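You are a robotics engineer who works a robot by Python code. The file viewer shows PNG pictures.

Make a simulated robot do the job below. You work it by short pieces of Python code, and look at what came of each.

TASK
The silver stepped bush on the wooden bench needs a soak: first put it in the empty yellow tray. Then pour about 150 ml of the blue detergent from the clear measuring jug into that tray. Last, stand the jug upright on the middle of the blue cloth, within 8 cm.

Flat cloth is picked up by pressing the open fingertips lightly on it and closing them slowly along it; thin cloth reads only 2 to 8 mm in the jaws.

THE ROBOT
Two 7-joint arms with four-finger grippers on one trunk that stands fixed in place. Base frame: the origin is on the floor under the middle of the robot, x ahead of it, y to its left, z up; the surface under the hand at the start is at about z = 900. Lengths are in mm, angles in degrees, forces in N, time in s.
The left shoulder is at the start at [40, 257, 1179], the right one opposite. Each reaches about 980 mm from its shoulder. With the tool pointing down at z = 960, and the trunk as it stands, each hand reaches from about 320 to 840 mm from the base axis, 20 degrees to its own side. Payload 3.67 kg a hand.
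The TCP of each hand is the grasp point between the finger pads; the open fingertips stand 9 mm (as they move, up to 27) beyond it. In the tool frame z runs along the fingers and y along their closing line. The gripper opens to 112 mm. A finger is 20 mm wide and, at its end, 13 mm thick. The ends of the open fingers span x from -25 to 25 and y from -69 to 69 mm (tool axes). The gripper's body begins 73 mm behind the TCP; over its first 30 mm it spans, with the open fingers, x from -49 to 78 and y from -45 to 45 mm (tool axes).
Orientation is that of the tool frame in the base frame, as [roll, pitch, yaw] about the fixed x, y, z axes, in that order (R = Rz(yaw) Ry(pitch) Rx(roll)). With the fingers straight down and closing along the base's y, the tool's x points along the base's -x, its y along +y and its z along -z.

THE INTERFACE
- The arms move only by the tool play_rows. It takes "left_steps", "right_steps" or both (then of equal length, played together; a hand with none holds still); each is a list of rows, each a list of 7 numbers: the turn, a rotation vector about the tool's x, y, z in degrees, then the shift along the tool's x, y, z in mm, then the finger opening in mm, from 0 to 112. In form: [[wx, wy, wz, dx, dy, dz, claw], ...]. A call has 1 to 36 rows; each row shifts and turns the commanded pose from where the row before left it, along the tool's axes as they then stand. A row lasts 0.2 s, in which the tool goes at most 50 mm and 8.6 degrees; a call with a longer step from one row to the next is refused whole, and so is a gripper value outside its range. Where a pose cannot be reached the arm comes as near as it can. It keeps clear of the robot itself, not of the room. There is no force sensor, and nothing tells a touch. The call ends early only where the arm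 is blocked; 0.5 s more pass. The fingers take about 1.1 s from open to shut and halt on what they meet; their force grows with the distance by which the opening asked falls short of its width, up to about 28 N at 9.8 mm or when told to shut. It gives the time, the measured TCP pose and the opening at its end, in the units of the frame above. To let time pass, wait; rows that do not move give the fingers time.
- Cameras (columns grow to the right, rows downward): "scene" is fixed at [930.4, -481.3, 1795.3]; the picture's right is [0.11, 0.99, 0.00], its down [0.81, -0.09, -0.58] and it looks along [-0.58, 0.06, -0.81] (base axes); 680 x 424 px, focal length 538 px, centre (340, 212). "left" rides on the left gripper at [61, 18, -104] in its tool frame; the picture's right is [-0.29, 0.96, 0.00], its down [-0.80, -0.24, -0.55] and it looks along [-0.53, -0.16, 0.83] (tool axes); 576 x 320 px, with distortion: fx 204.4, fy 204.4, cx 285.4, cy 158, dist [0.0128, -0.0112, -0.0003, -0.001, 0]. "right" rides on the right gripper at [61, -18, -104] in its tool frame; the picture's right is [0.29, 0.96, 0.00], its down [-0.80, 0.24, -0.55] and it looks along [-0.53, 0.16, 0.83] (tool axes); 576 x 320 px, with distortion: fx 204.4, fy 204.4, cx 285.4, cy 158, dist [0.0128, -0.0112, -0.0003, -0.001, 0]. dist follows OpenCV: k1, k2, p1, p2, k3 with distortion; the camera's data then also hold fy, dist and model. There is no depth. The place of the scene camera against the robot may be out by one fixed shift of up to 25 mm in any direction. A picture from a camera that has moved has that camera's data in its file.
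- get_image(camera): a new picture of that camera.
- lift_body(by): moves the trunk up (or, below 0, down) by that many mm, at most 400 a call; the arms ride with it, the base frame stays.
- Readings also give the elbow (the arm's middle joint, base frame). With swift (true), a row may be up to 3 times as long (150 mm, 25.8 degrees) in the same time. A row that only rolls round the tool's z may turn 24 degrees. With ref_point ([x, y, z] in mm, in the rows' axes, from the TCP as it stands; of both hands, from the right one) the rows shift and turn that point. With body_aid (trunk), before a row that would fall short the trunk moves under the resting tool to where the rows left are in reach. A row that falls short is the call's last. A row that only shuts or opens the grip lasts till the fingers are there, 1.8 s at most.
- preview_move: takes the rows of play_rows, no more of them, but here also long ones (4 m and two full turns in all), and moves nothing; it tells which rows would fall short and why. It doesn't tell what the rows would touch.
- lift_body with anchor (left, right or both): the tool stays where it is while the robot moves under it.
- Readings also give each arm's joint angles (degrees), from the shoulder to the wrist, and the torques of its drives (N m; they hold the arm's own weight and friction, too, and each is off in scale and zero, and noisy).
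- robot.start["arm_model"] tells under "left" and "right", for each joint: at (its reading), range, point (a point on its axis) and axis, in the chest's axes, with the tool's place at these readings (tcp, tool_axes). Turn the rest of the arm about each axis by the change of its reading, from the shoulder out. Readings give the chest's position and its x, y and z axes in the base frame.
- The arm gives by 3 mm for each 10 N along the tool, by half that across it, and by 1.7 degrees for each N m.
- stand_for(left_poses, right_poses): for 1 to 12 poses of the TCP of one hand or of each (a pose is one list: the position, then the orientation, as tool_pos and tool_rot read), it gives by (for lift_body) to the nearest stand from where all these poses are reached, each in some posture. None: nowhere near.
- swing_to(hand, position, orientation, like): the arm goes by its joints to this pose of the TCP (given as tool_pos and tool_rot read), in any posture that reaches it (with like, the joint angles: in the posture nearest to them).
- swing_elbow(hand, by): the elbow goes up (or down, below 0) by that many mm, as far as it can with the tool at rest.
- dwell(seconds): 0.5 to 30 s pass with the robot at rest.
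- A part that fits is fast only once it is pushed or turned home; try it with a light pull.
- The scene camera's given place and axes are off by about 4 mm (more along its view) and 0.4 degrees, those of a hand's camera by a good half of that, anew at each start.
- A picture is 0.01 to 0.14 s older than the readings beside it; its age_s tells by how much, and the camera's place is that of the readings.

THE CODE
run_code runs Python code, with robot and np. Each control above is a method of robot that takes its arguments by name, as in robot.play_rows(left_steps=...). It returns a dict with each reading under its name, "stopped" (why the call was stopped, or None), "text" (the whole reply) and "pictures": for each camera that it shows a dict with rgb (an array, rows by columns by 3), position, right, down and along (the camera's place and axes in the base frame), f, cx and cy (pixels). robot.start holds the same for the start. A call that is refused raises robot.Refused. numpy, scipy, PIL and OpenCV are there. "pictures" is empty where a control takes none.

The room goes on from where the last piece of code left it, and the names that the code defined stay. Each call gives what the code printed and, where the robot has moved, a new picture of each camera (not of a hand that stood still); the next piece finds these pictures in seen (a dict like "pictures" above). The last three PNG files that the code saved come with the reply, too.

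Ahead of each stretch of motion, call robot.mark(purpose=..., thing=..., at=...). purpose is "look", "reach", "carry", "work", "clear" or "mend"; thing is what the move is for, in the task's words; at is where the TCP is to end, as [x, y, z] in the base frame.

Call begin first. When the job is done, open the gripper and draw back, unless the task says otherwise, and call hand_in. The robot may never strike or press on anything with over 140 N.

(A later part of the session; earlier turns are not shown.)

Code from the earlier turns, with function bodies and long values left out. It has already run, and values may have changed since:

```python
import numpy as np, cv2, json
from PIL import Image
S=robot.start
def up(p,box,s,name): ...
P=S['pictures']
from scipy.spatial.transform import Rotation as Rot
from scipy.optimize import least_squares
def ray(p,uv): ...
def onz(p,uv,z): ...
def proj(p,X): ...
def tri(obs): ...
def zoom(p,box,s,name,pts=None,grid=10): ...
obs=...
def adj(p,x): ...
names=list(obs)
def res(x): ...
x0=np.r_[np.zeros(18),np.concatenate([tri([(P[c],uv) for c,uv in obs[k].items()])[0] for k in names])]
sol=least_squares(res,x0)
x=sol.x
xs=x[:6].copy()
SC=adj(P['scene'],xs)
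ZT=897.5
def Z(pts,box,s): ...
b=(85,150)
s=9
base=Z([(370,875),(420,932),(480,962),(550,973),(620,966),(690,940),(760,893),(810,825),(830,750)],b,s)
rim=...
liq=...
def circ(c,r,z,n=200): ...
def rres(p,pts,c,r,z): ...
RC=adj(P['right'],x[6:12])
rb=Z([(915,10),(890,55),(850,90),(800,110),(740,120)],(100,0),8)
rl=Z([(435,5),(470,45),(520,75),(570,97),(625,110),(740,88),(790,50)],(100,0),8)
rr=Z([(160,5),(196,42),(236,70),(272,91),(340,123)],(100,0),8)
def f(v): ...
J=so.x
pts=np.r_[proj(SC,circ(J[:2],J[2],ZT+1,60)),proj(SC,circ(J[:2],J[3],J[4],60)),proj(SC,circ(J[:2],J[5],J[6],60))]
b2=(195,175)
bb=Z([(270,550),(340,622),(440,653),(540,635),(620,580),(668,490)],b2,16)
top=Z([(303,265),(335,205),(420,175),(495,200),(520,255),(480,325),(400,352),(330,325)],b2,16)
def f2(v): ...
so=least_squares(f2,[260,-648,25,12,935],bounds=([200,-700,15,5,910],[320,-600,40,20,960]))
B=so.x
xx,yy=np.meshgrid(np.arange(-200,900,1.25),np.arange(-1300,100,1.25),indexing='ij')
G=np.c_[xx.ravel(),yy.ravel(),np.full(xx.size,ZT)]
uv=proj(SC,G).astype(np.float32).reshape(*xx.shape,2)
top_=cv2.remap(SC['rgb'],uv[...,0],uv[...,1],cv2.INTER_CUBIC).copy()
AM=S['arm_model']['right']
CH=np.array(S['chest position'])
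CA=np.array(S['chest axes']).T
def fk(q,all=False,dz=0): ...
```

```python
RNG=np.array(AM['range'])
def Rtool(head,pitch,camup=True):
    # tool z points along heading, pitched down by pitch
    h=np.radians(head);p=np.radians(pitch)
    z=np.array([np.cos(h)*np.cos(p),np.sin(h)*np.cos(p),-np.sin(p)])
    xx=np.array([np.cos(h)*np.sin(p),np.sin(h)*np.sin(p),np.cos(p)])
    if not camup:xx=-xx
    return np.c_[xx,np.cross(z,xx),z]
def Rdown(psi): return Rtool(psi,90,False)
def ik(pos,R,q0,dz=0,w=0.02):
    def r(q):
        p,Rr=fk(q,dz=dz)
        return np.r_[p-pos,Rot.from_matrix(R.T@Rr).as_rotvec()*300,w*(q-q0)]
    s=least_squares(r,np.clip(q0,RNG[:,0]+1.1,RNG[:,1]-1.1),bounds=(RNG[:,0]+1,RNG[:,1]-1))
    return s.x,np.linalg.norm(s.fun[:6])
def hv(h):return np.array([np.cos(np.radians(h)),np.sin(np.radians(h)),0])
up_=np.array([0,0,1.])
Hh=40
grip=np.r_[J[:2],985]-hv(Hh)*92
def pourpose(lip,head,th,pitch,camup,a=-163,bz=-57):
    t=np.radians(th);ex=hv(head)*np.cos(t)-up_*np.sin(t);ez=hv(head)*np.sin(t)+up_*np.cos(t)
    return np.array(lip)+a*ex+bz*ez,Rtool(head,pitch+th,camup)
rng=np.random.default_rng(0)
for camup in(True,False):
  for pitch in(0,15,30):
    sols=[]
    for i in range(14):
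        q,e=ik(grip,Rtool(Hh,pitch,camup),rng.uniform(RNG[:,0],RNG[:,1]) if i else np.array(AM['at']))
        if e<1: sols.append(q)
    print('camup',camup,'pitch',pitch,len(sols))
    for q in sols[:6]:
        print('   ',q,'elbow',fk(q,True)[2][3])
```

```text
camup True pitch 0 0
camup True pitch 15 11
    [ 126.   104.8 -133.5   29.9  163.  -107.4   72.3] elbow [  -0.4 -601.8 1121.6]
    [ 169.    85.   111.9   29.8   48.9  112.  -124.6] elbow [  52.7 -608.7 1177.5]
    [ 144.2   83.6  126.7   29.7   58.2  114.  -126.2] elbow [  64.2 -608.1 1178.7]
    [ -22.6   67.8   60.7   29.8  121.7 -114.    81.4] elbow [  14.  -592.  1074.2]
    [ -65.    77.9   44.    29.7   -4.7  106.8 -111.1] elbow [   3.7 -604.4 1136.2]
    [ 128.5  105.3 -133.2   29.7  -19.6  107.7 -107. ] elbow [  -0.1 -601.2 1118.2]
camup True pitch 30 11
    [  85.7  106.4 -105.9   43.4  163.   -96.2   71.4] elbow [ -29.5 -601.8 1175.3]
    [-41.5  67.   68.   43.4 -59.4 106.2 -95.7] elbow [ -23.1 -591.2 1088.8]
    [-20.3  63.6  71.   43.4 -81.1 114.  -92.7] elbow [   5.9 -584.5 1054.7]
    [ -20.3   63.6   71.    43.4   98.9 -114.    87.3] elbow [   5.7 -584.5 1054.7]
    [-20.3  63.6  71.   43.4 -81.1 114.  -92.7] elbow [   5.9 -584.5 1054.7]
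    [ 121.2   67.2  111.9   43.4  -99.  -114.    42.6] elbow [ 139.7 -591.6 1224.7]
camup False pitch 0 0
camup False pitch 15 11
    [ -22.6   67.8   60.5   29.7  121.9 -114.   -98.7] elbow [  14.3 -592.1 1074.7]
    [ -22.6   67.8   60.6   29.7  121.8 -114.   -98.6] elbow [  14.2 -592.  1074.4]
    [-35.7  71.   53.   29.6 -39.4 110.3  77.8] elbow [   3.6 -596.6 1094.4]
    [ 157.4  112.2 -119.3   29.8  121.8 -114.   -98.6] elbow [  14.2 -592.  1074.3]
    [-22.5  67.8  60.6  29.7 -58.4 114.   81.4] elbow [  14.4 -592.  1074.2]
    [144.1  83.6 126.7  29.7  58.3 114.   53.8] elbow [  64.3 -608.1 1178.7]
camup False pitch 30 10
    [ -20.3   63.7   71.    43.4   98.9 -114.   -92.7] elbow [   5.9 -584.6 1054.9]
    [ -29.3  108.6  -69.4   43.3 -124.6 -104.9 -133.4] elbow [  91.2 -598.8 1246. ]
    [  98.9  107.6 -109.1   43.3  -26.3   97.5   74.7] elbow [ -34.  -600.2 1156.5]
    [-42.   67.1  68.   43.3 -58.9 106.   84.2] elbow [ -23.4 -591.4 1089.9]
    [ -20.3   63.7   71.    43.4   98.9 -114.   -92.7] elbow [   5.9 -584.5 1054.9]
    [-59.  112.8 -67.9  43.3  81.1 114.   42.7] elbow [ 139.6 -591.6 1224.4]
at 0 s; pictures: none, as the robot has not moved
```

```python
def pose_of(r,h='right'): return np.array(r[h+'_tool_pos'],float),Rot.from_euler('xyz',r[h+'_tool_rot'],degrees=True).as_matrix()
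def rows_from(cur,poses):
    p0,R0=cur;rows=[]
    for p,R,g in poses:
        w=np.degrees(Rot.from_matrix(R0.T@R).as_rotvec());d=R0.T@(np.array(p)-p0)
        rows.append([*map(float,w),*map(float,d),float(g)]);p0,R0=np.array(p,float),R
    return rows
CUR=pose_of(S)
TC=np.array([384,-485,0.]);CC=np.array([665.5,-281.5,0])
def plan(pitch,camup,psi1=-15,psi2=10,hp=40,hc=40):
    L=[]
    L+=[([272,-645,1120],Rdown(psi1),70),([266,-648,945],Rdown(psi1),70),([266,-648,1000],Rdown(psi1),30)]
    b=TC+hv(44.4)*45
    L+=[(b+[0,0,1000],Rdown(psi2),30),(b+[0,0,950],Rdown(psi2),30),(b+[0,0,1030],Rdown(psi2),60)]
    Rg=Rtool(Hh,pitch,camup)
    L+=[([230,-680,1110],Rtool(Hh,75,camup) if not camup else Rdown(-100),60),(grip-Rg[:,2]*70+[0,0,10],Rg,60),(grip,Rg,60),(grip+[0,0,80],Rg,0)]
    lip=TC-hv(44.4)*30
    for th,z in((0,1100),(30,1060),(55,1010),(70,985),(30,1060),(0,1100)):
        L+=[(*pourpose(lip+[0,0,z],hp,th,pitch,camup),0)]
    c=CC-hv(hc)*92
    L+=[(c+[0,0,1040],Rtool(hc,pitch,camup),0),(c+[0,0,987],Rtool(hc,pitch,camup),0),(c+[0,0,1030]-hv(hc)*70,Rtool(hc,pitch,camup),60)]
    return L
for pitch in(25,35,45):
    for camup in(False,True):
        try:
            r=robot.preview_move(right_steps=rows_from(CUR,plan(pitch,camup,psi2=-50 if camup else 10)))
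            print(pitch,camup,r['text'])
        except robot.Refused as e: print(pitch,camup,'refused',e)
```

```text
25 False right hand would fall short: row 8 (row 8: joint 5, 6 at its end (1 is at the shoulder); short by 6.0 mm and 1.0 degrees; another posture of the arm reaches the last pose; with body_aid the robot looks for a place from which the rows are in reach)
25 True right hand would fall short: row 8 (row 8: joint 5, 6 at its end (1 is at the shoulder); short by 7.0 mm and 2.0 degrees; another posture of the arm reaches the last pose; with body_aid the robot looks for a place from which the rows are in reach)
35 False every row is in reach
35 True every row is in reach
45 False every row is in reach
45 True every row is in reach
at 0 s; pictures: scene
```

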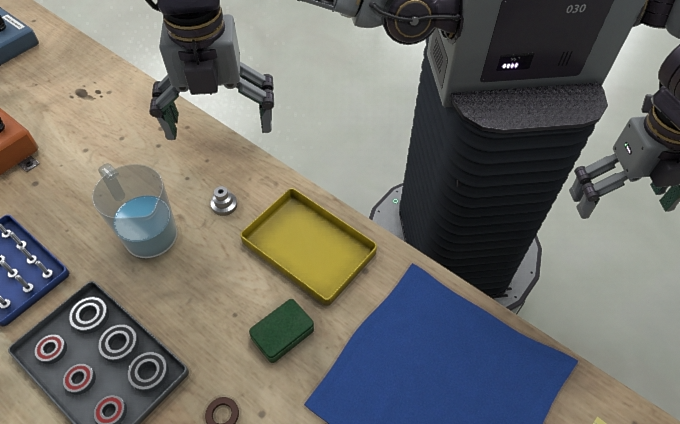

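```python
from scipy.interpolate import CubicSpline, PchipInterpolator
from scipy.spatial.transform import RotationSpline, Slerp
def path(cur,g0,way,vmax=35,wmax=7,n=None,ramp=0.3):
    ps=np.array([cur[0]]+[w[0] for w in way],float);Rs=Rot.from_matrix([cur[1]]+[w[1] for w in way]);gs=[g0]+[w[2] for w in way]
    d=np.maximum(np.linalg.norm(np.diff(ps,axis=0),axis=1)/vmax,np.degrees((Rs[:-1].inv()*Rs[1:]).magnitude())/wmax)
    s=np.r_[0,np.cumsum(np.maximum(d,1e-3))]
    fp=PchipInterpolator(s,ps);
    rv=(Rs[0].inv()*Rs).as_rotvec();fr=PchipInterpolator(s,rv)
    if n is None:n=int(np.ceil(s[-1]/(1-ramp)))+1
    t=np.linspace(0,1,2001);v=np.minimum(1,np.minimum(t,1-t)/ramp);v=np.sin(v*np.pi/2)**1.3
    u=np.cumsum(v);u=(u-u[0])/(u[-1]-u[0])
    ss=np.interp(np.arange(1,n+1)/n,t,u)*s[-1]
    return [(fp(a),(Rs[0]*Rot.from_rotvec(fr(a))).as_matrix(),float(np.interp(a,s,gs))) for a in ss]
LOG=[]
def go(poses):
    global CUR,G0,LAST
    rows=rows_from(CUR,poses)
    A=np.array(rows)
    assert len(rows)<=36 and np.linalg.norm(A[:,:3],axis=1).max()<8.6 and np.linalg.norm(A[:,3:6],axis=1).max()<50,(len(rows),np.linalg.norm(A[:,:3],axis=1).max(),np.linalg.norm(A[:,3:6],axis=1).max())
    r=robot.play_rows(right_steps=rows);LAST=r;LOG.append(r)
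    CUR=(np.array(poses[-1][0],float),poses[-1][1]);G0=poses[-1][2]
    p,R=pose_of(r)
    print('t',r['t'],'n',len(rows),'stopped',r['stopped'],'pos',p,'err',p-CUR[0],'rot err',np.degrees(Rot.from_matrix(CUR[1].T@R).as_rotvec()),'w',r['right_gripper_width'],'q',r['right_joint angles'],'chest',r['chest position'])
    return r
G0=112
def camat(pos,R):
    p0,R0=pose_of(S);q=dict(P['right']);M=R@R0.T
    q['position']=np.array(pos)+M@(P['right']['position']-p0)
    for k in('right','down','along'):q[k]=M@P['right'][k]
    return q
hp=[np.r_[J[:2],z]-hv(Hh)*r for r,z in((59,1042),(100,1042),(100,940),(50,900))]+[np.r_[B[:2],900],np.r_[J[:2],1042]]
for z in(1090,1120,1150):
    for psi in(-10,-20,-30):
        print(z,psi,proj(camat([275,-648,z],Rdown(psi)),hp).round().tolist())
```

```text
1090 -10 [[47.0, 100.0], [-11.0, 52.0], [97.0, 38.0], [156.0, 72.0], [286.0, 71.0], [119.0, 156.0]]
1090 -20 [[70.0, 137.0], [13.0, 102.0], [107.0, 73.0], [164.0, 94.0], [284.0, 71.0], [139.0, 178.0]]
1090 -30 [[95.0, 167.0], [42.0, 143.0], [121.0, 103.0], [175.0, 114.0], [283.0, 71.0], [160.0, 195.0]]
1120 -10 [[79.0, 89.0], [29.0, 46.0], [116.0, 36.0], [167.0, 67.0], [286.0, 67.0], [139.0, 139.0]]
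1120 -20 [[97.0, 122.0], [49.0, 91.0], [124.0, 68.0], [174.0, 88.0], [285.0, 67.0], [156.0, 160.0]]
1120 -30 [[117.0, 150.0], [72.0, 128.0], [136.0, 96.0], [183.0, 107.0], [284.0, 67.0], [174.0, 177.0]]
1150 -10 [[104.0, 81.0], [62.0, 41.0], [132.0, 34.0], [176.0, 64.0], [286.0, 63.0], [155.0, 126.0]]
1150 -20 [[119.0, 111.0], [77.0, 82.0], [138.0, 64.0], [182.0, 83.0], [285.0, 63.0], [169.0, 146.0]]
1150 -30 [[135.0, 136.0], [96.0, 116.0], [148.0, 90.0], [190.0, 101.0], [284.0, 63.0], [185.0, 161.0]]
at 0 s; pictures: none, as the robot has not moved
```

```python
robot.mark(purpose="reach",thing="silver stepped bush",at=[266,-648,945])
r=go(path(CUR,G0,[([272,-646,1120],Rdown(-12),66)]))
```

```text
t 3.0 n 10 stopped None pos [ 268.5 -642.5 1119.8] err [-3.5  3.5 -0.2] rot err [-0.1 -0.3 -0. ] w 65.9 q [52.9, 132.5, -49.8, 112.3, 116.3, -89.9, 0.5] chest [3.1, -2.9, 1178.2]
at 3 s; pictures: scene, right
```

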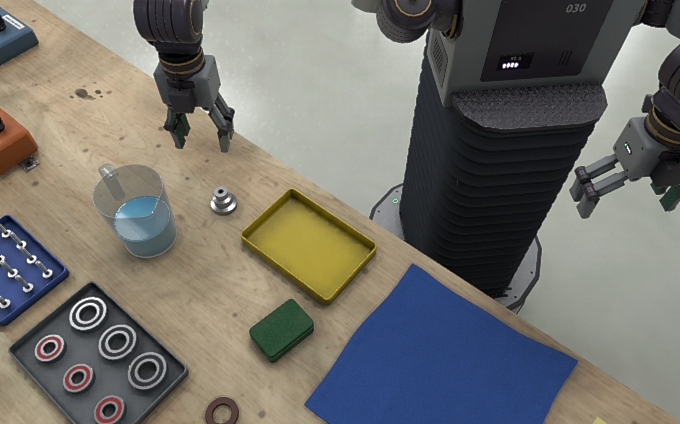

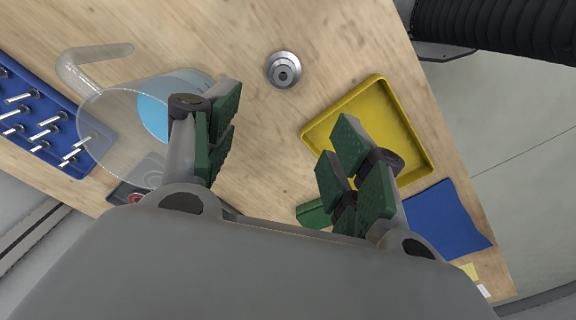

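```python
R1=seen['right'];S1=adj(seen['scene'],xs)
zoom(R1,(40,25,220,205),6,'a.png')
zoom(R1,(250,40,320,100),14,'b.png',proj(R1,np.r_[circ(B[:2],B[2],ZT,30),circ(B[:2],B[3],B[4],20)]))
zoom(R1,(170,60,450,260),4,'c.png')
```

```text
at 3 s; pictures: a.png, b.png, c.png
```

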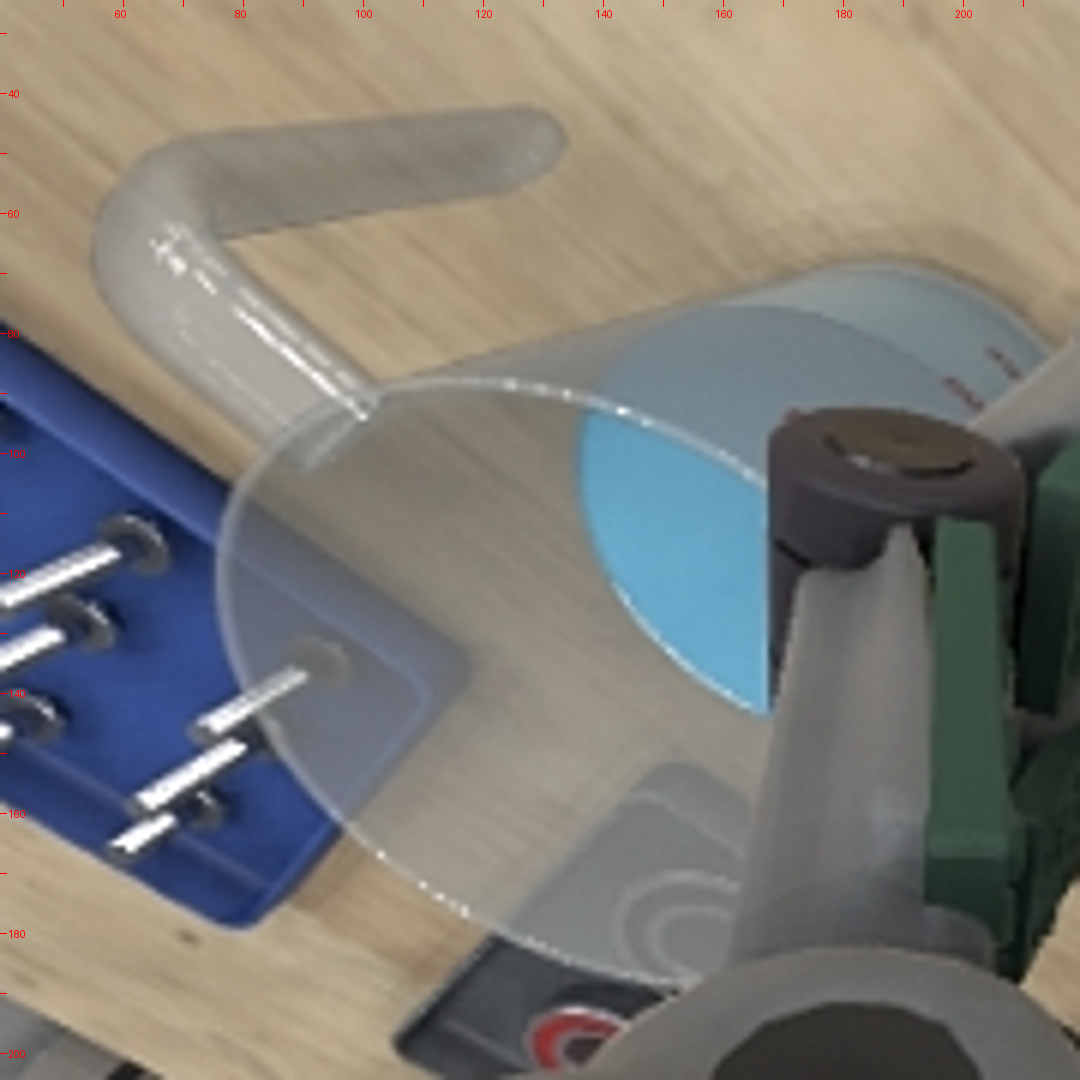

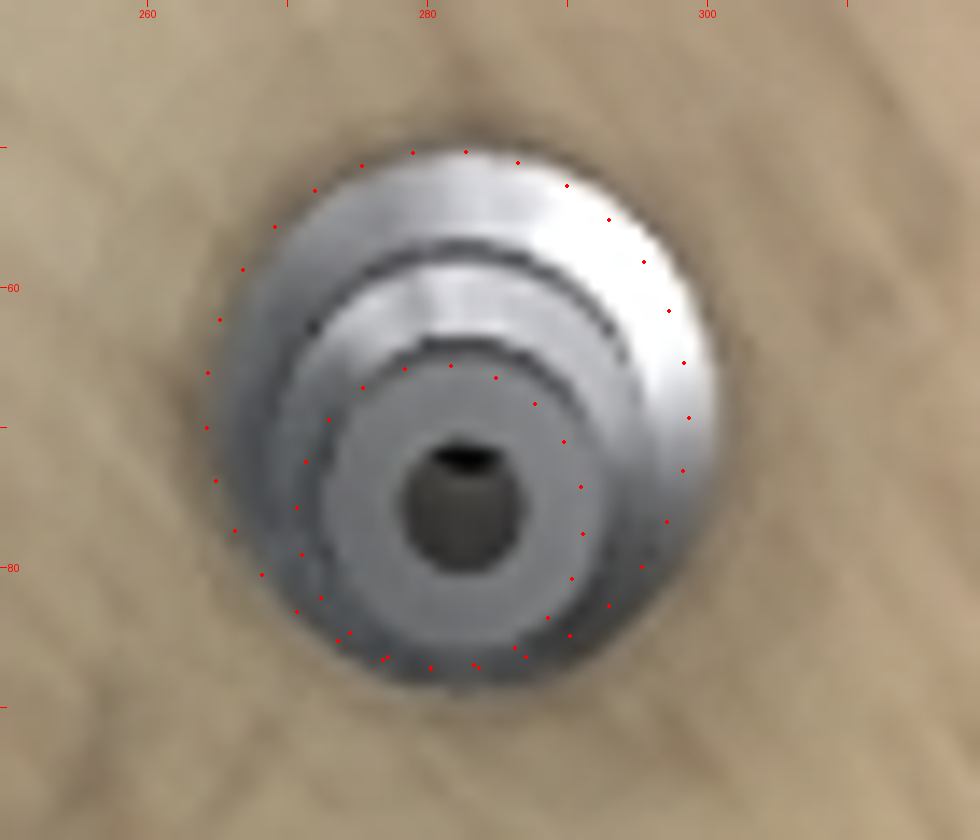

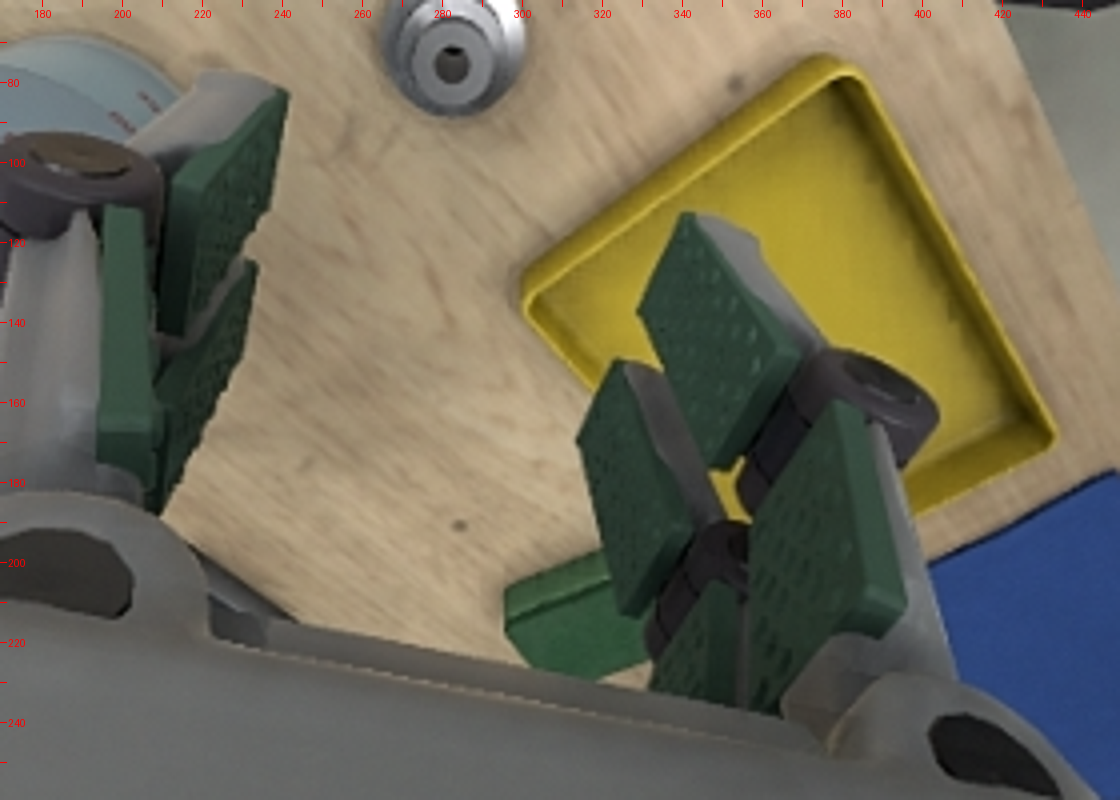

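```python
print('bush top',tri([(SC,Z([(413,263)],b2,16)[0]),(R1,Z([(463,508)],(250,40),14)[0])]))
# fingertips in the tool frame
def intool(pic,r,uv,y):
    p,R=pose_of(r);o,d=ray(pic,uv);o=R.T@(o-p);d=R.T@d;return o+d*(y-o[1])/d[1]
for q in Z([(685,213),(637,311),(615,359),(577,440),(785,345),(715,468)],(170,60),4): print('pad66',intool(R1,LAST,q,33))
for q in Z([(752,660),(675,783),(640,845),(576,945),(970,888),(835,1022)],(230,0),5): print('pad112',intool(P['right'],S,q,56))
b3=(40,25)
rim1=Z([(380,397),(450,381),(520,385),(622,411),(700,445),(760,483),(300,428),(245,485),(221,560),(228,640),(265,725),(320,795),(382,855),(465,912),(560,955),(660,983)],b3,6)
liq1=Z([(600,385),(640,340),(700,311),(760,305),(830,318),(900,350),(580,450),(585,520),(618,592),(665,650),(720,692),(760,712)],b3,6)
base1=Z([(800,279),(870,263),(930,272),(990,302),(1040,343)],b3,6)
def f(v):
    c=v[:2];s_=np.r_[v[7:9]]
    return np.r_[rres(SC,base,c+s_,v[2],ZT+1),rres(SC,rim,c+s_,v[3],v[4]),rres(SC,liq,c+s_,v[5],v[6]),
       .5*rres(RC,rb,c,v[2],ZT+1),.5*rres(RC,rl,c,v[5],v[6]),.5*rres(RC,rr,c,v[3],v[4]),
       rres(R1,base1,c,v[2],ZT+1),rres(R1,liq1,c,v[5],v[6]),rres(R1,rim1,c,v[3],v[4]),s_/3]
so=least_squares(f,np.r_[J[:7],0,0]);print(so.x,np.round(so.fun,1));J=so.x
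def onplane(p,uv,c,head,off=0):
    o,d=ray(p,uv);n=hv(head+90);c3=np.r_[c[:2],0]+n*off
    X=o+d*((c3-o)@n)/(d@n);return np.array([(X-c3)@hv(head),X[2]])
print('bar end',tri([(R1,Z([(540,148)],b3,6)[0]),(SC,Z([(315,425)],(85,150),9)[0])]))
for name,q in dict(end=(568,140),o1=(520,106),o2=(350,122),o3=(200,136),i1=(500,196),i2=(350,220),i3=(222,240),c=(140,200),top=(95,260),att=(340,440),top2=(260,440),u2=(375,395)).items():
    print(name,onplane(R1,Z([q],b3,6)[0],J,40))
for z in (923.3,):
    print('tray',[onz(R1,q,z) for q in Z([(843,68),(527,305),(1054,435)],(170,60),4)])
print('spot',tri([(R1,Z([(459,526)],(170,60),4)[0]),(P['right'],obs['s1']['right']),(P['left'],obs['s1']['left'])]))
```

```text
bush top (array([ 265.2, -646.4,  942.3]), array([0.8, 0.8]))
pad66 [22.6 33.  27.3]
pad66 [ 2.8 33.  28. ]
pad66 [-7.7 33.  27.7]
pad66 [-27.6  33.   27.5]
pad66 [ 24.8  33.  -20.8]
pad66 [  6.   33.  -21.6]
pad112 [23.6 56.  13.8]
pad112 [ 4.2 56.  14. ]
pad112 [-6.2 56.  13.4]
pad112 [-26.3  56.   13.9]
pad112 [ 25.1  56.  -33.2]
pad112 [  6.2  56.  -31.5]
[ 325.6 -785.5   49.9   59.  1041.7   51.6  959.3    0.8   -1.7] [ 0.5 -0.   0.1  0.5  0.9  0.9  1.1  0.3 -0.3  0.2  0.5  0.8  0.6 -0.2  1.1  0.7  0.3  0.   0.4  0.2  0.5 -1.  -0.9 -0.4 -0.4 -0.6  0.2 -0.  -0.6  0.4  0.6
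  0.4 -1.2 -1.  -0.6 -0.9 -0.4 -0.3  0.5  1.   0.5 -0.2 -0.9  0.2  0.4  0.3  0.1  0.8 -0.1  0.5  0.1 -0.  -0.1 -0.4 -0.3 -0.9 -0.5 -0.5 -0.6 -0.5 -0.5 -0.5
 -0.7 -1.5 -1.7 -0.3 -0.   0.5  0.8  0.7  0.5 -0.3  0.2  0.4  0.7  0.4 -0.2 -0.7  0.3  0.5  0.5  0.5  0.2 -0.3 -0.2 -0.   0.2  0.1 -0.5 -0.4 -0.4 -0.6 -0.
  0.3 -0.6]
bar end (array([ 252. , -844.1,  930.5]), array([2.2, 2.2]))
end [-94.8 912.8]
o1 [-103.4  917.2]
o2 [-105.   964.6]
o3 [-106.3  996.2]
i1 [-86.7 947.6]
i2 [-88.5 985.9]
i3 [ -89.9 1011.6]
c [ -98.1 1016.9]
top [ -91.1 1032.6]
att [ -57.1 1029. ]
top2 [ -61.2 1039.6]
u2 [ -61.2 1015.9]
tray [array([ 258.5, -509.3,  923.3]), array([ 360. , -607.5,  923.3]), array([ 406.1, -358. ,  923.3])]
spot (array([ 509.6, -623.8,  896.8]), array([0.4, 0.6, 0.6]))
at 3 s; pictures: none, as the robot has not moved
```

```python
CUR=pose_of(LAST)
robot.mark(purpose="reach",thing="silver stepped bush",at=[265.5,-646,943])
r=go(path(CUR,66,[([265.5,-646,943],Rdown(-12),62)],vmax=32))
```

```text
t 6.1 n 9 stopped None pos [ 265.8 -646.5  944.8] err [ 0.3 -0.5  1.8] rot err [ 0.   0.2 -0.1] w 61.9 q [50.6, 127.7, -70.4, 117.3, 105.3, -68.6, 2.7] chest [3.3, -3.0, 1178.2]
at 6 s; pictures: scene, right
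```

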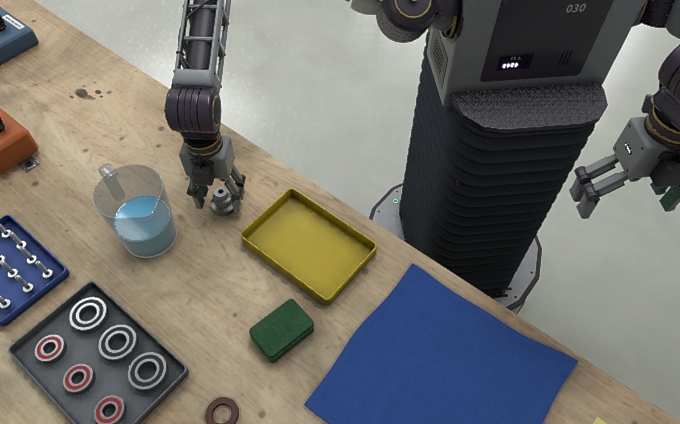

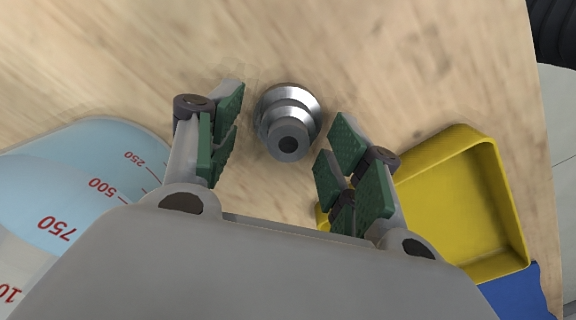

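```python
R2=seen['right'];L2=LAST
cb=[265.4,-646.3]
pts=np.r_[circ(cb,25.7,ZT,40),circ(cb,25.7,909,40),circ(cb,18.3,928,30),circ(cb,13.2,942.3,20)]
zoom(R2,(220,65,370,185),7,'a.png',proj(R2,pts))
zoom(R2,(0,100,200,320),5,'b.png')
pts=np.r_[circ(J[:2],J[2],ZT+1,60),circ(J[:2],J[5],J[6],90)]
zoom(R2,(0,100,200,320),5,'c.png',proj(R2,pts))
```

```text
at 6 s; pictures: a.png, b.png, c.png
```

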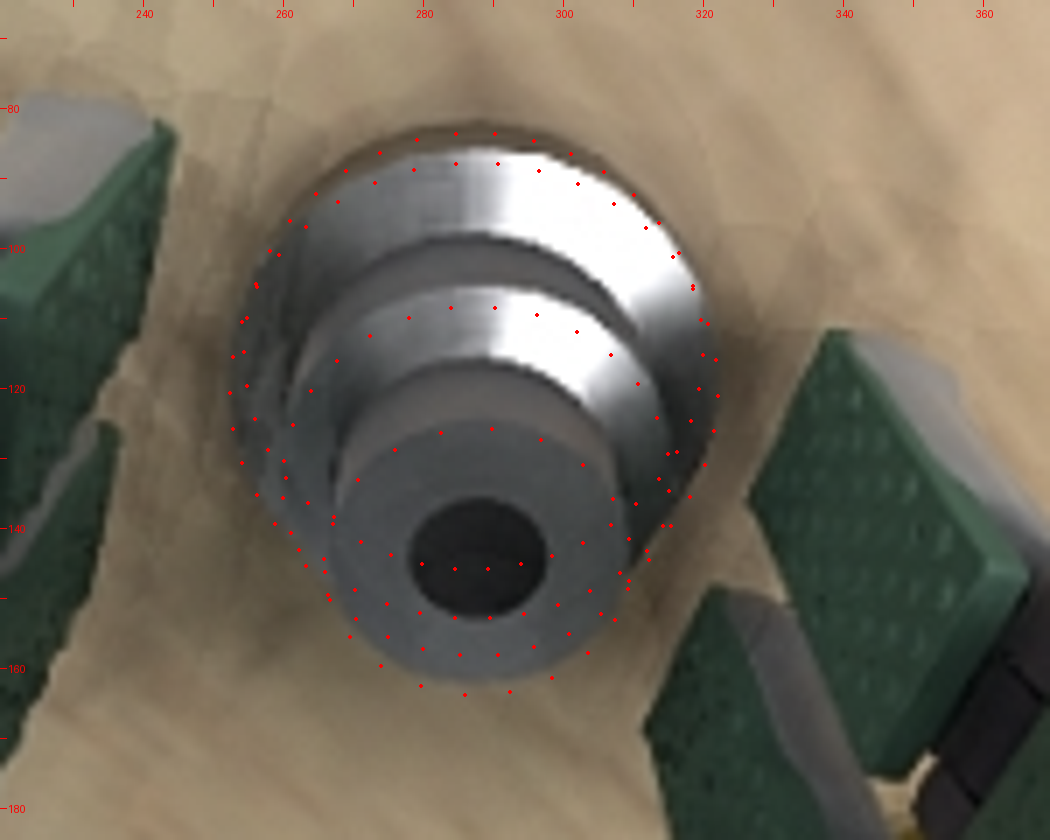

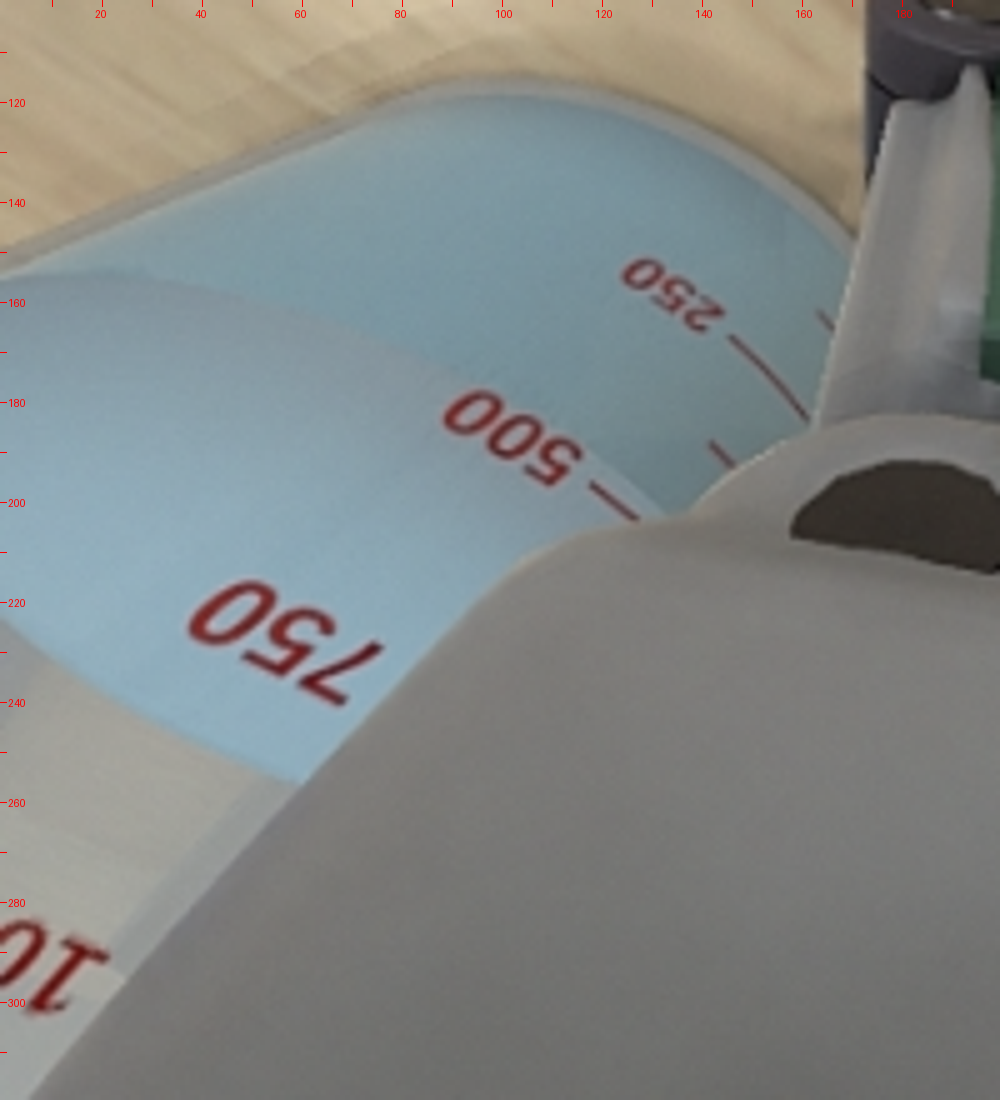

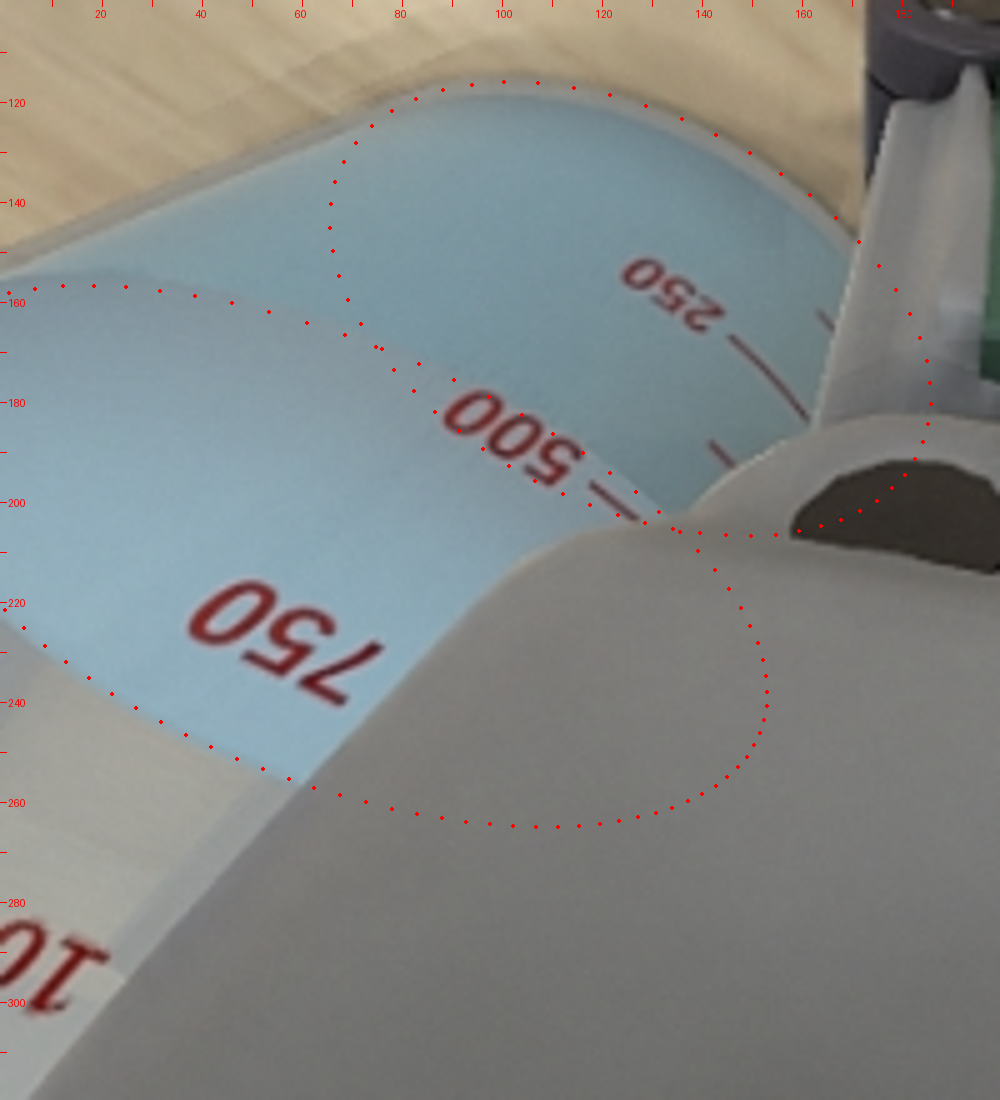

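```python
r=go([(CUR[0]+[0,0,-2],CUR[1],44),(CUR[0]+[0,0,-2],CUR[1],20)])
```

```text
t 6.9 n 2 stopped None pos [ 264.9 -647.7  943.4] err [-0.6 -1.7  2.4] rot err [-0.2  0.5 -0.1] w 30.8 q [50.6, 127.7, -70.8, 117.1, 105.4, -68.4, 2.5] chest [3.1, -2.8, 1178.2]
at 7 s; pictures: scene, right
```

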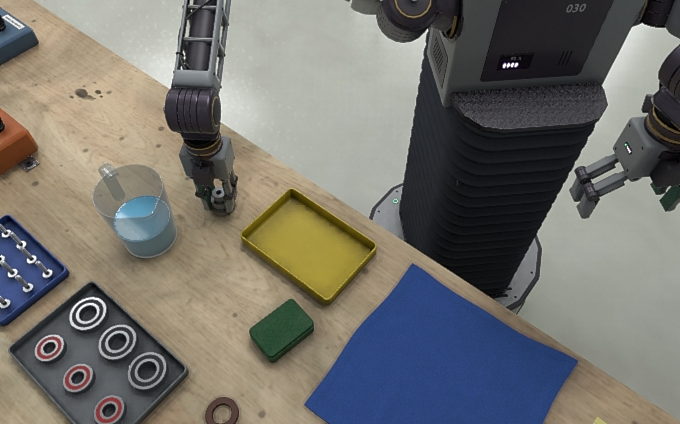

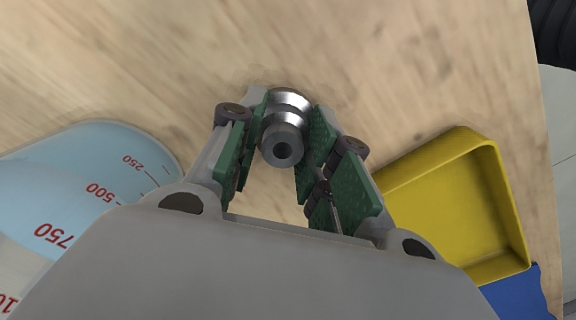

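```python
R3=seen['right'];L3=LAST
TC=np.array([383.6,-484.4,0])
bp=TC+hv(45)*45
CUR=pose_of(LAST);p0=CUR[0]
robot.mark(purpose="carry",thing="silver stepped bush",at=[*bp[:2].round(),945])
way=[(p0+[3,4,40],CUR[1],20),(p0*0.65+0.35*(bp+[0,0,943])+[0,0,68],Rdown(-2),20),(bp-hv(50)*12+[0,0,992],Rdown(16),20),(bp+[0,0,965],Rdown(18),20),(bp+[0,0,944.5],Rdown(18),20)]
pp=path(CUR,20,way,vmax=28)
print(np.array([p for p,_,_ in pp]))
r=go(pp)
```

```text
[[ 264.9 -647.7  945.9]
 [ 265.1 -647.4  955.4]
 [ 266.1 -646.   970.9]
 [ 268.4 -643.   985.1]
 [ 277.2 -631.6  996.2]
 [ 292.9 -611.3 1005.4]
 [ 310.3 -588.9 1010.6]
 [ 325.3 -569.3 1011.1]
 [ 341.3 -548.3 1010.2]
 [ 357.9 -526.4 1008.3]
 [ 374.2 -505.  1005.3]
 [ 389.  -485.6 1001.3]
 [ 401.3 -469.7  996.2]
 [ 410.  -459.   988.6]
 [ 415.2 -452.8  968.6]
 [ 415.4 -452.6  954.6]
 [ 415.4 -452.6  946.6]
 [ 415.4 -452.6  944.5]]
t 10.7 n 18 stopped None pos [ 417.2 -452.3  946.7] err [1.8 0.3 2.2] rot err [ 0.4 -0.1  0.3] w 30.8 q [39.9, 96.7, -43.5, 122.6, 92.0, -84.2, 10.2] chest [3.3, -2.4, 1178.4]
at 11 s; pictures: scene, right
```

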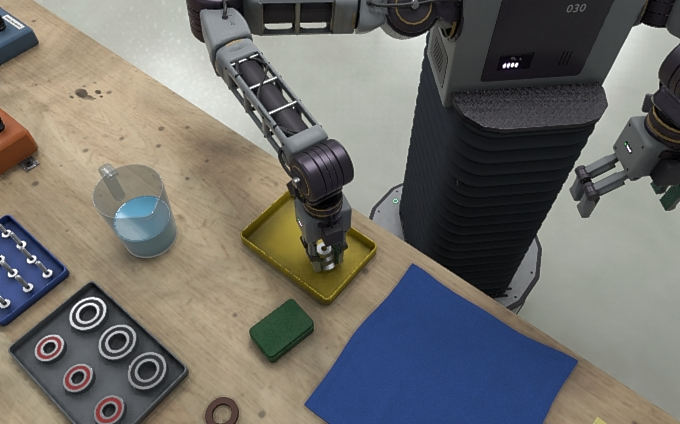

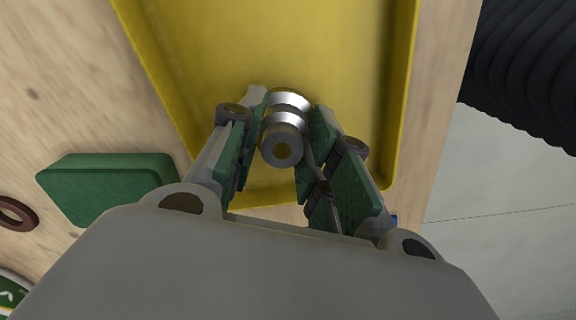

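```python
def hpts(c,head):
    o=[]
    for z in np.arange(925,1021,8):
        r=97+(z-982)*0.047
        for dy in(-10,0,10):o.append(np.r_[c[:2],z]-hv(head)*r+hv(head+90)*dy)
    for r in np.arange(58,95,6):
        for dy in(-10,0,10):o.append(np.r_[c[:2],1029]-hv(head)*r+hv(head+90)*dy)
    return np.array(o)
zoom(SC,(85,150,145,210),14,'a.png',proj(SC,hpts(J[:2]+J[7:9],40)))
zoom(R1,(40,25,160,125),8,'b.png',proj(R1,hpts(J[:2],40)))
JC=np.r_[J[:2],0]
PITCH=40
def hp_(r,z,head=40,c=None): return (JC if c is None else c)-hv(head)*r+[0,0,z]
CUR=pose_of(LAST);p0=CUR[0]
rel=[(p0,CUR[1],56)]
wayA=[(p0+[-2,-2,45],CUR[1],58),([365,-515,1050],Rtool(26,88,False),58),([235,-690,1105],Rtool(36,72,False),58),([197,-830,1095],Rtool(40,55,False),58),(hp_(148,1060),Rtool(40,48,False),58)]
pa=path(CUR,56,wayA,vmax=42)
print(len(pa));print(np.array([p for p,_,_ in pa]))
r=robot.preview_move(right_steps=rows_from(CUR,pa+[(hp_(120,1015),Rtool(40,42,False),58),(hp_(99.5,982),Rtool(40,40,False),58),(hp_(99.5,1050),Rtool(40,40,False),58)]));print(r['text'])
```

```text
21
[[ 417.2 -452.3  949.6]
 [ 417.  -452.5  960.7]
 [ 416.2 -453.3  979.3]
 [ 413.3 -456.5 1000.4]
 [ 399.2 -473.2 1022.3]
 [ 376.4 -500.8 1042. ]
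 [ 355.2 -527.  1056.4]
 [ 332.7 -553.1 1069.4]
 [ 308.9 -580.4 1081.4]
 [ 285.3 -608.8 1091.7]
 [ 263.4 -638.4 1099.5]
 [ 244.8 -669.  1104.1]
 [ 230.7 -700.7 1104.9]
 [ 217.5 -735.9 1103.9]
 [ 206.  -772.7 1101.5]
 [ 198.7 -807.6 1098.1]
 [ 197.3 -836.1 1093.5]
 [ 201.8 -857.1 1081.2]
 [ 207.5 -871.2 1068.9]
 [ 211.2 -878.7 1061.8]
 [ 212.2 -880.6 1060. ]]
every row is in reach
at 11 s; pictures: scene, a.png, b.png
```

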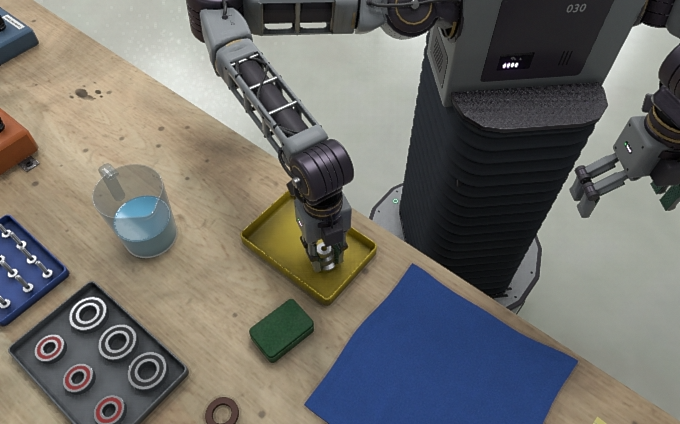

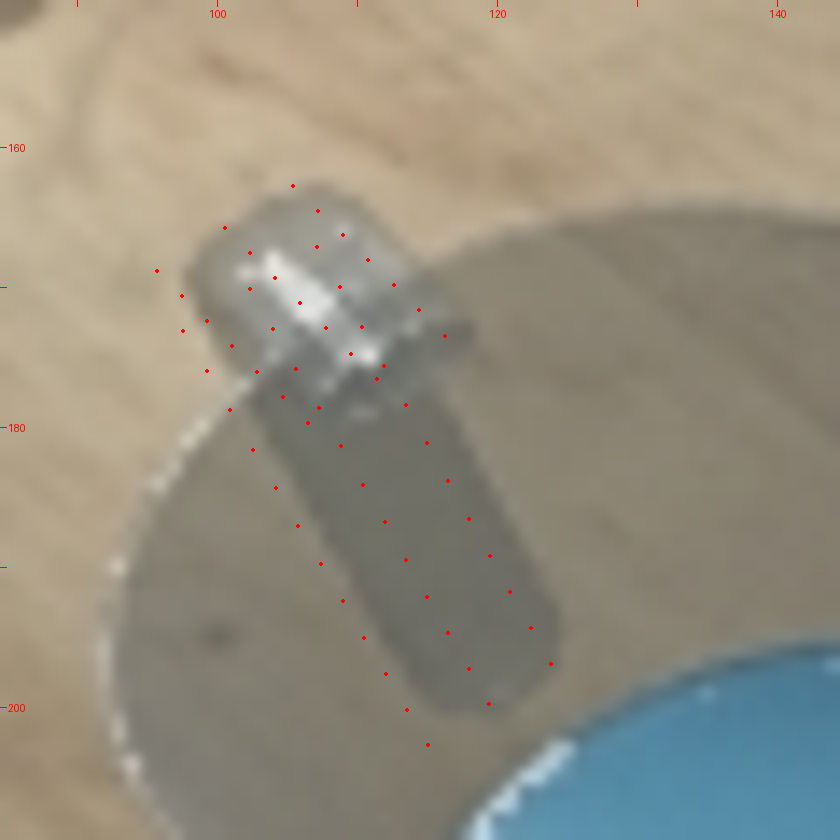

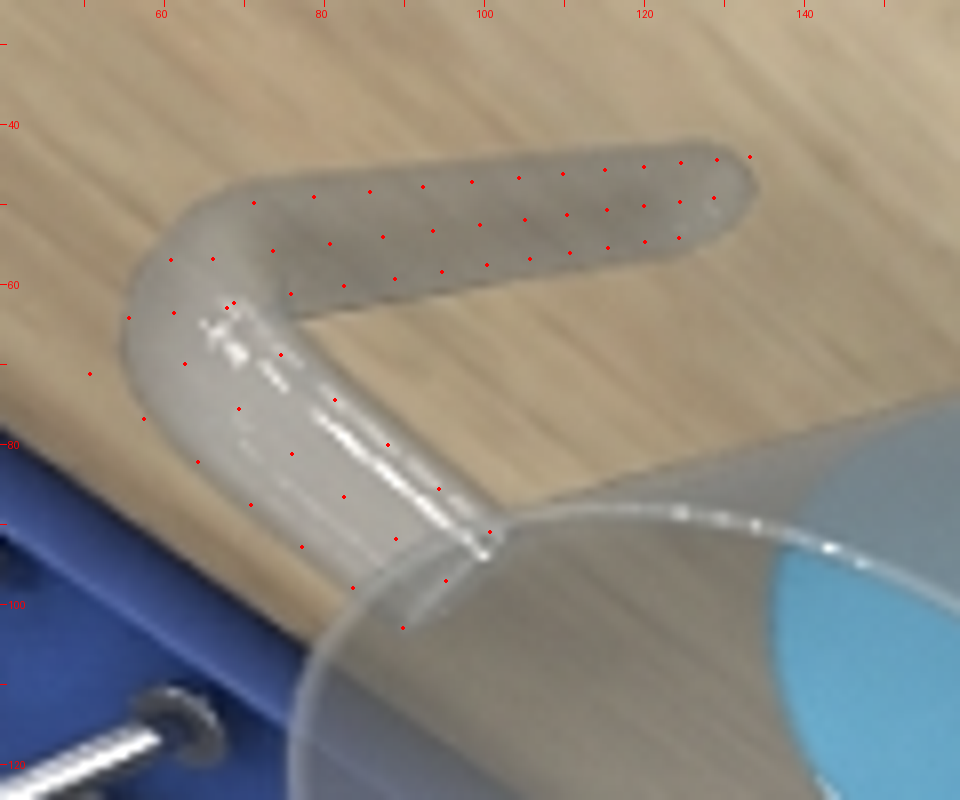

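```python
Hh=38.8
robot.mark(purpose="clear",thing="silver stepped bush",at=[415,-454,992])
r=go([(p0+[0,0,-1],CUR[1],36),(p0+[0,0,-1],CUR[1],48),(p0+[0,0,-1],CUR[1],56)])
robot.mark(purpose="reach",thing="clear measuring jug (handle)",at=list(hp_(100,982,Hh).round()))
wayA[-2]=([196,-828,1095],Rtool(Hh,55,False),58)
wayA[-1]=(hp_(148,1058,Hh),Rtool(Hh,47,False),58)
r=go(path(CUR,56,wayA,vmax=42))
```

```text
t 12.3 n 3 stopped None pos [ 415.6 -452.9  940.8] err [-1.6 -0.6 -4.9] rot err [-0.1  0.3 -0.2] w 55.8 q [39.6, 96.7, -43.9, 122.8, 91.6, -83.8, 10.4] chest [3.9, -2.2, 1179.0]
t 16.8 n 21 stopped None pos [ 210.2 -880.3 1056. ] err [-0.  -2.1 -2. ] rot err [-0.1 -0.  -0.2] w 57.7 q [80.3, 110.6, -80.1, 45.5, 134.5, -101.3, -98.4] chest [1.9, -5.2, 1176.5]
at 17 s; pictures: scene, right
```

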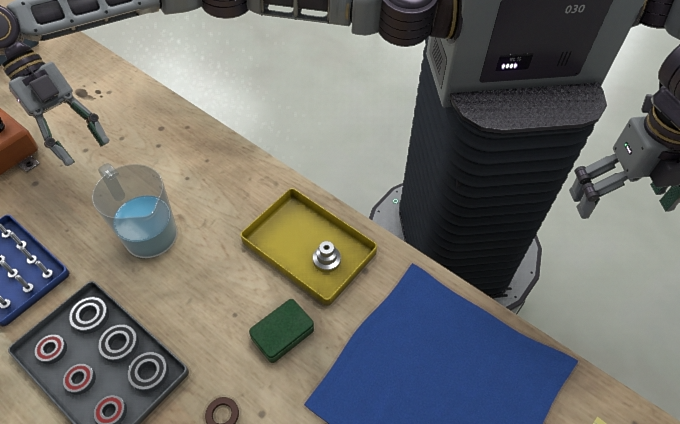

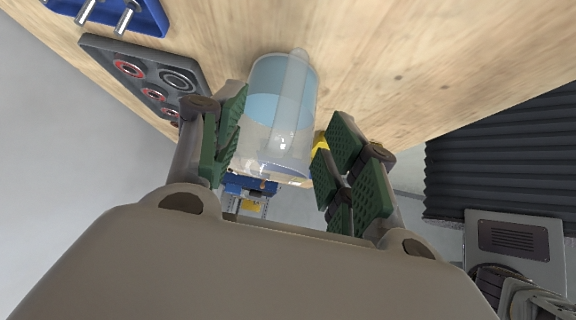

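```python
R4=seen['right'];L4=LAST
pts=np.r_[hpts(J[:2],Hh),circ(J[:2],J[2],ZT+1,40),circ(J[:2],J[3],J[4],40),circ(J[:2],J[5],J[6],40)]
zoom(R4,(215,35,355,205),6,'a.png',proj(R4,pts))
zoom(R4,(215,35,355,205),6,'b.png')
zoom(seen['scene'],(230,175,390,315),6,'c.png')
```

```text
at 17 s; pictures: a.png, b.png, c.png
```

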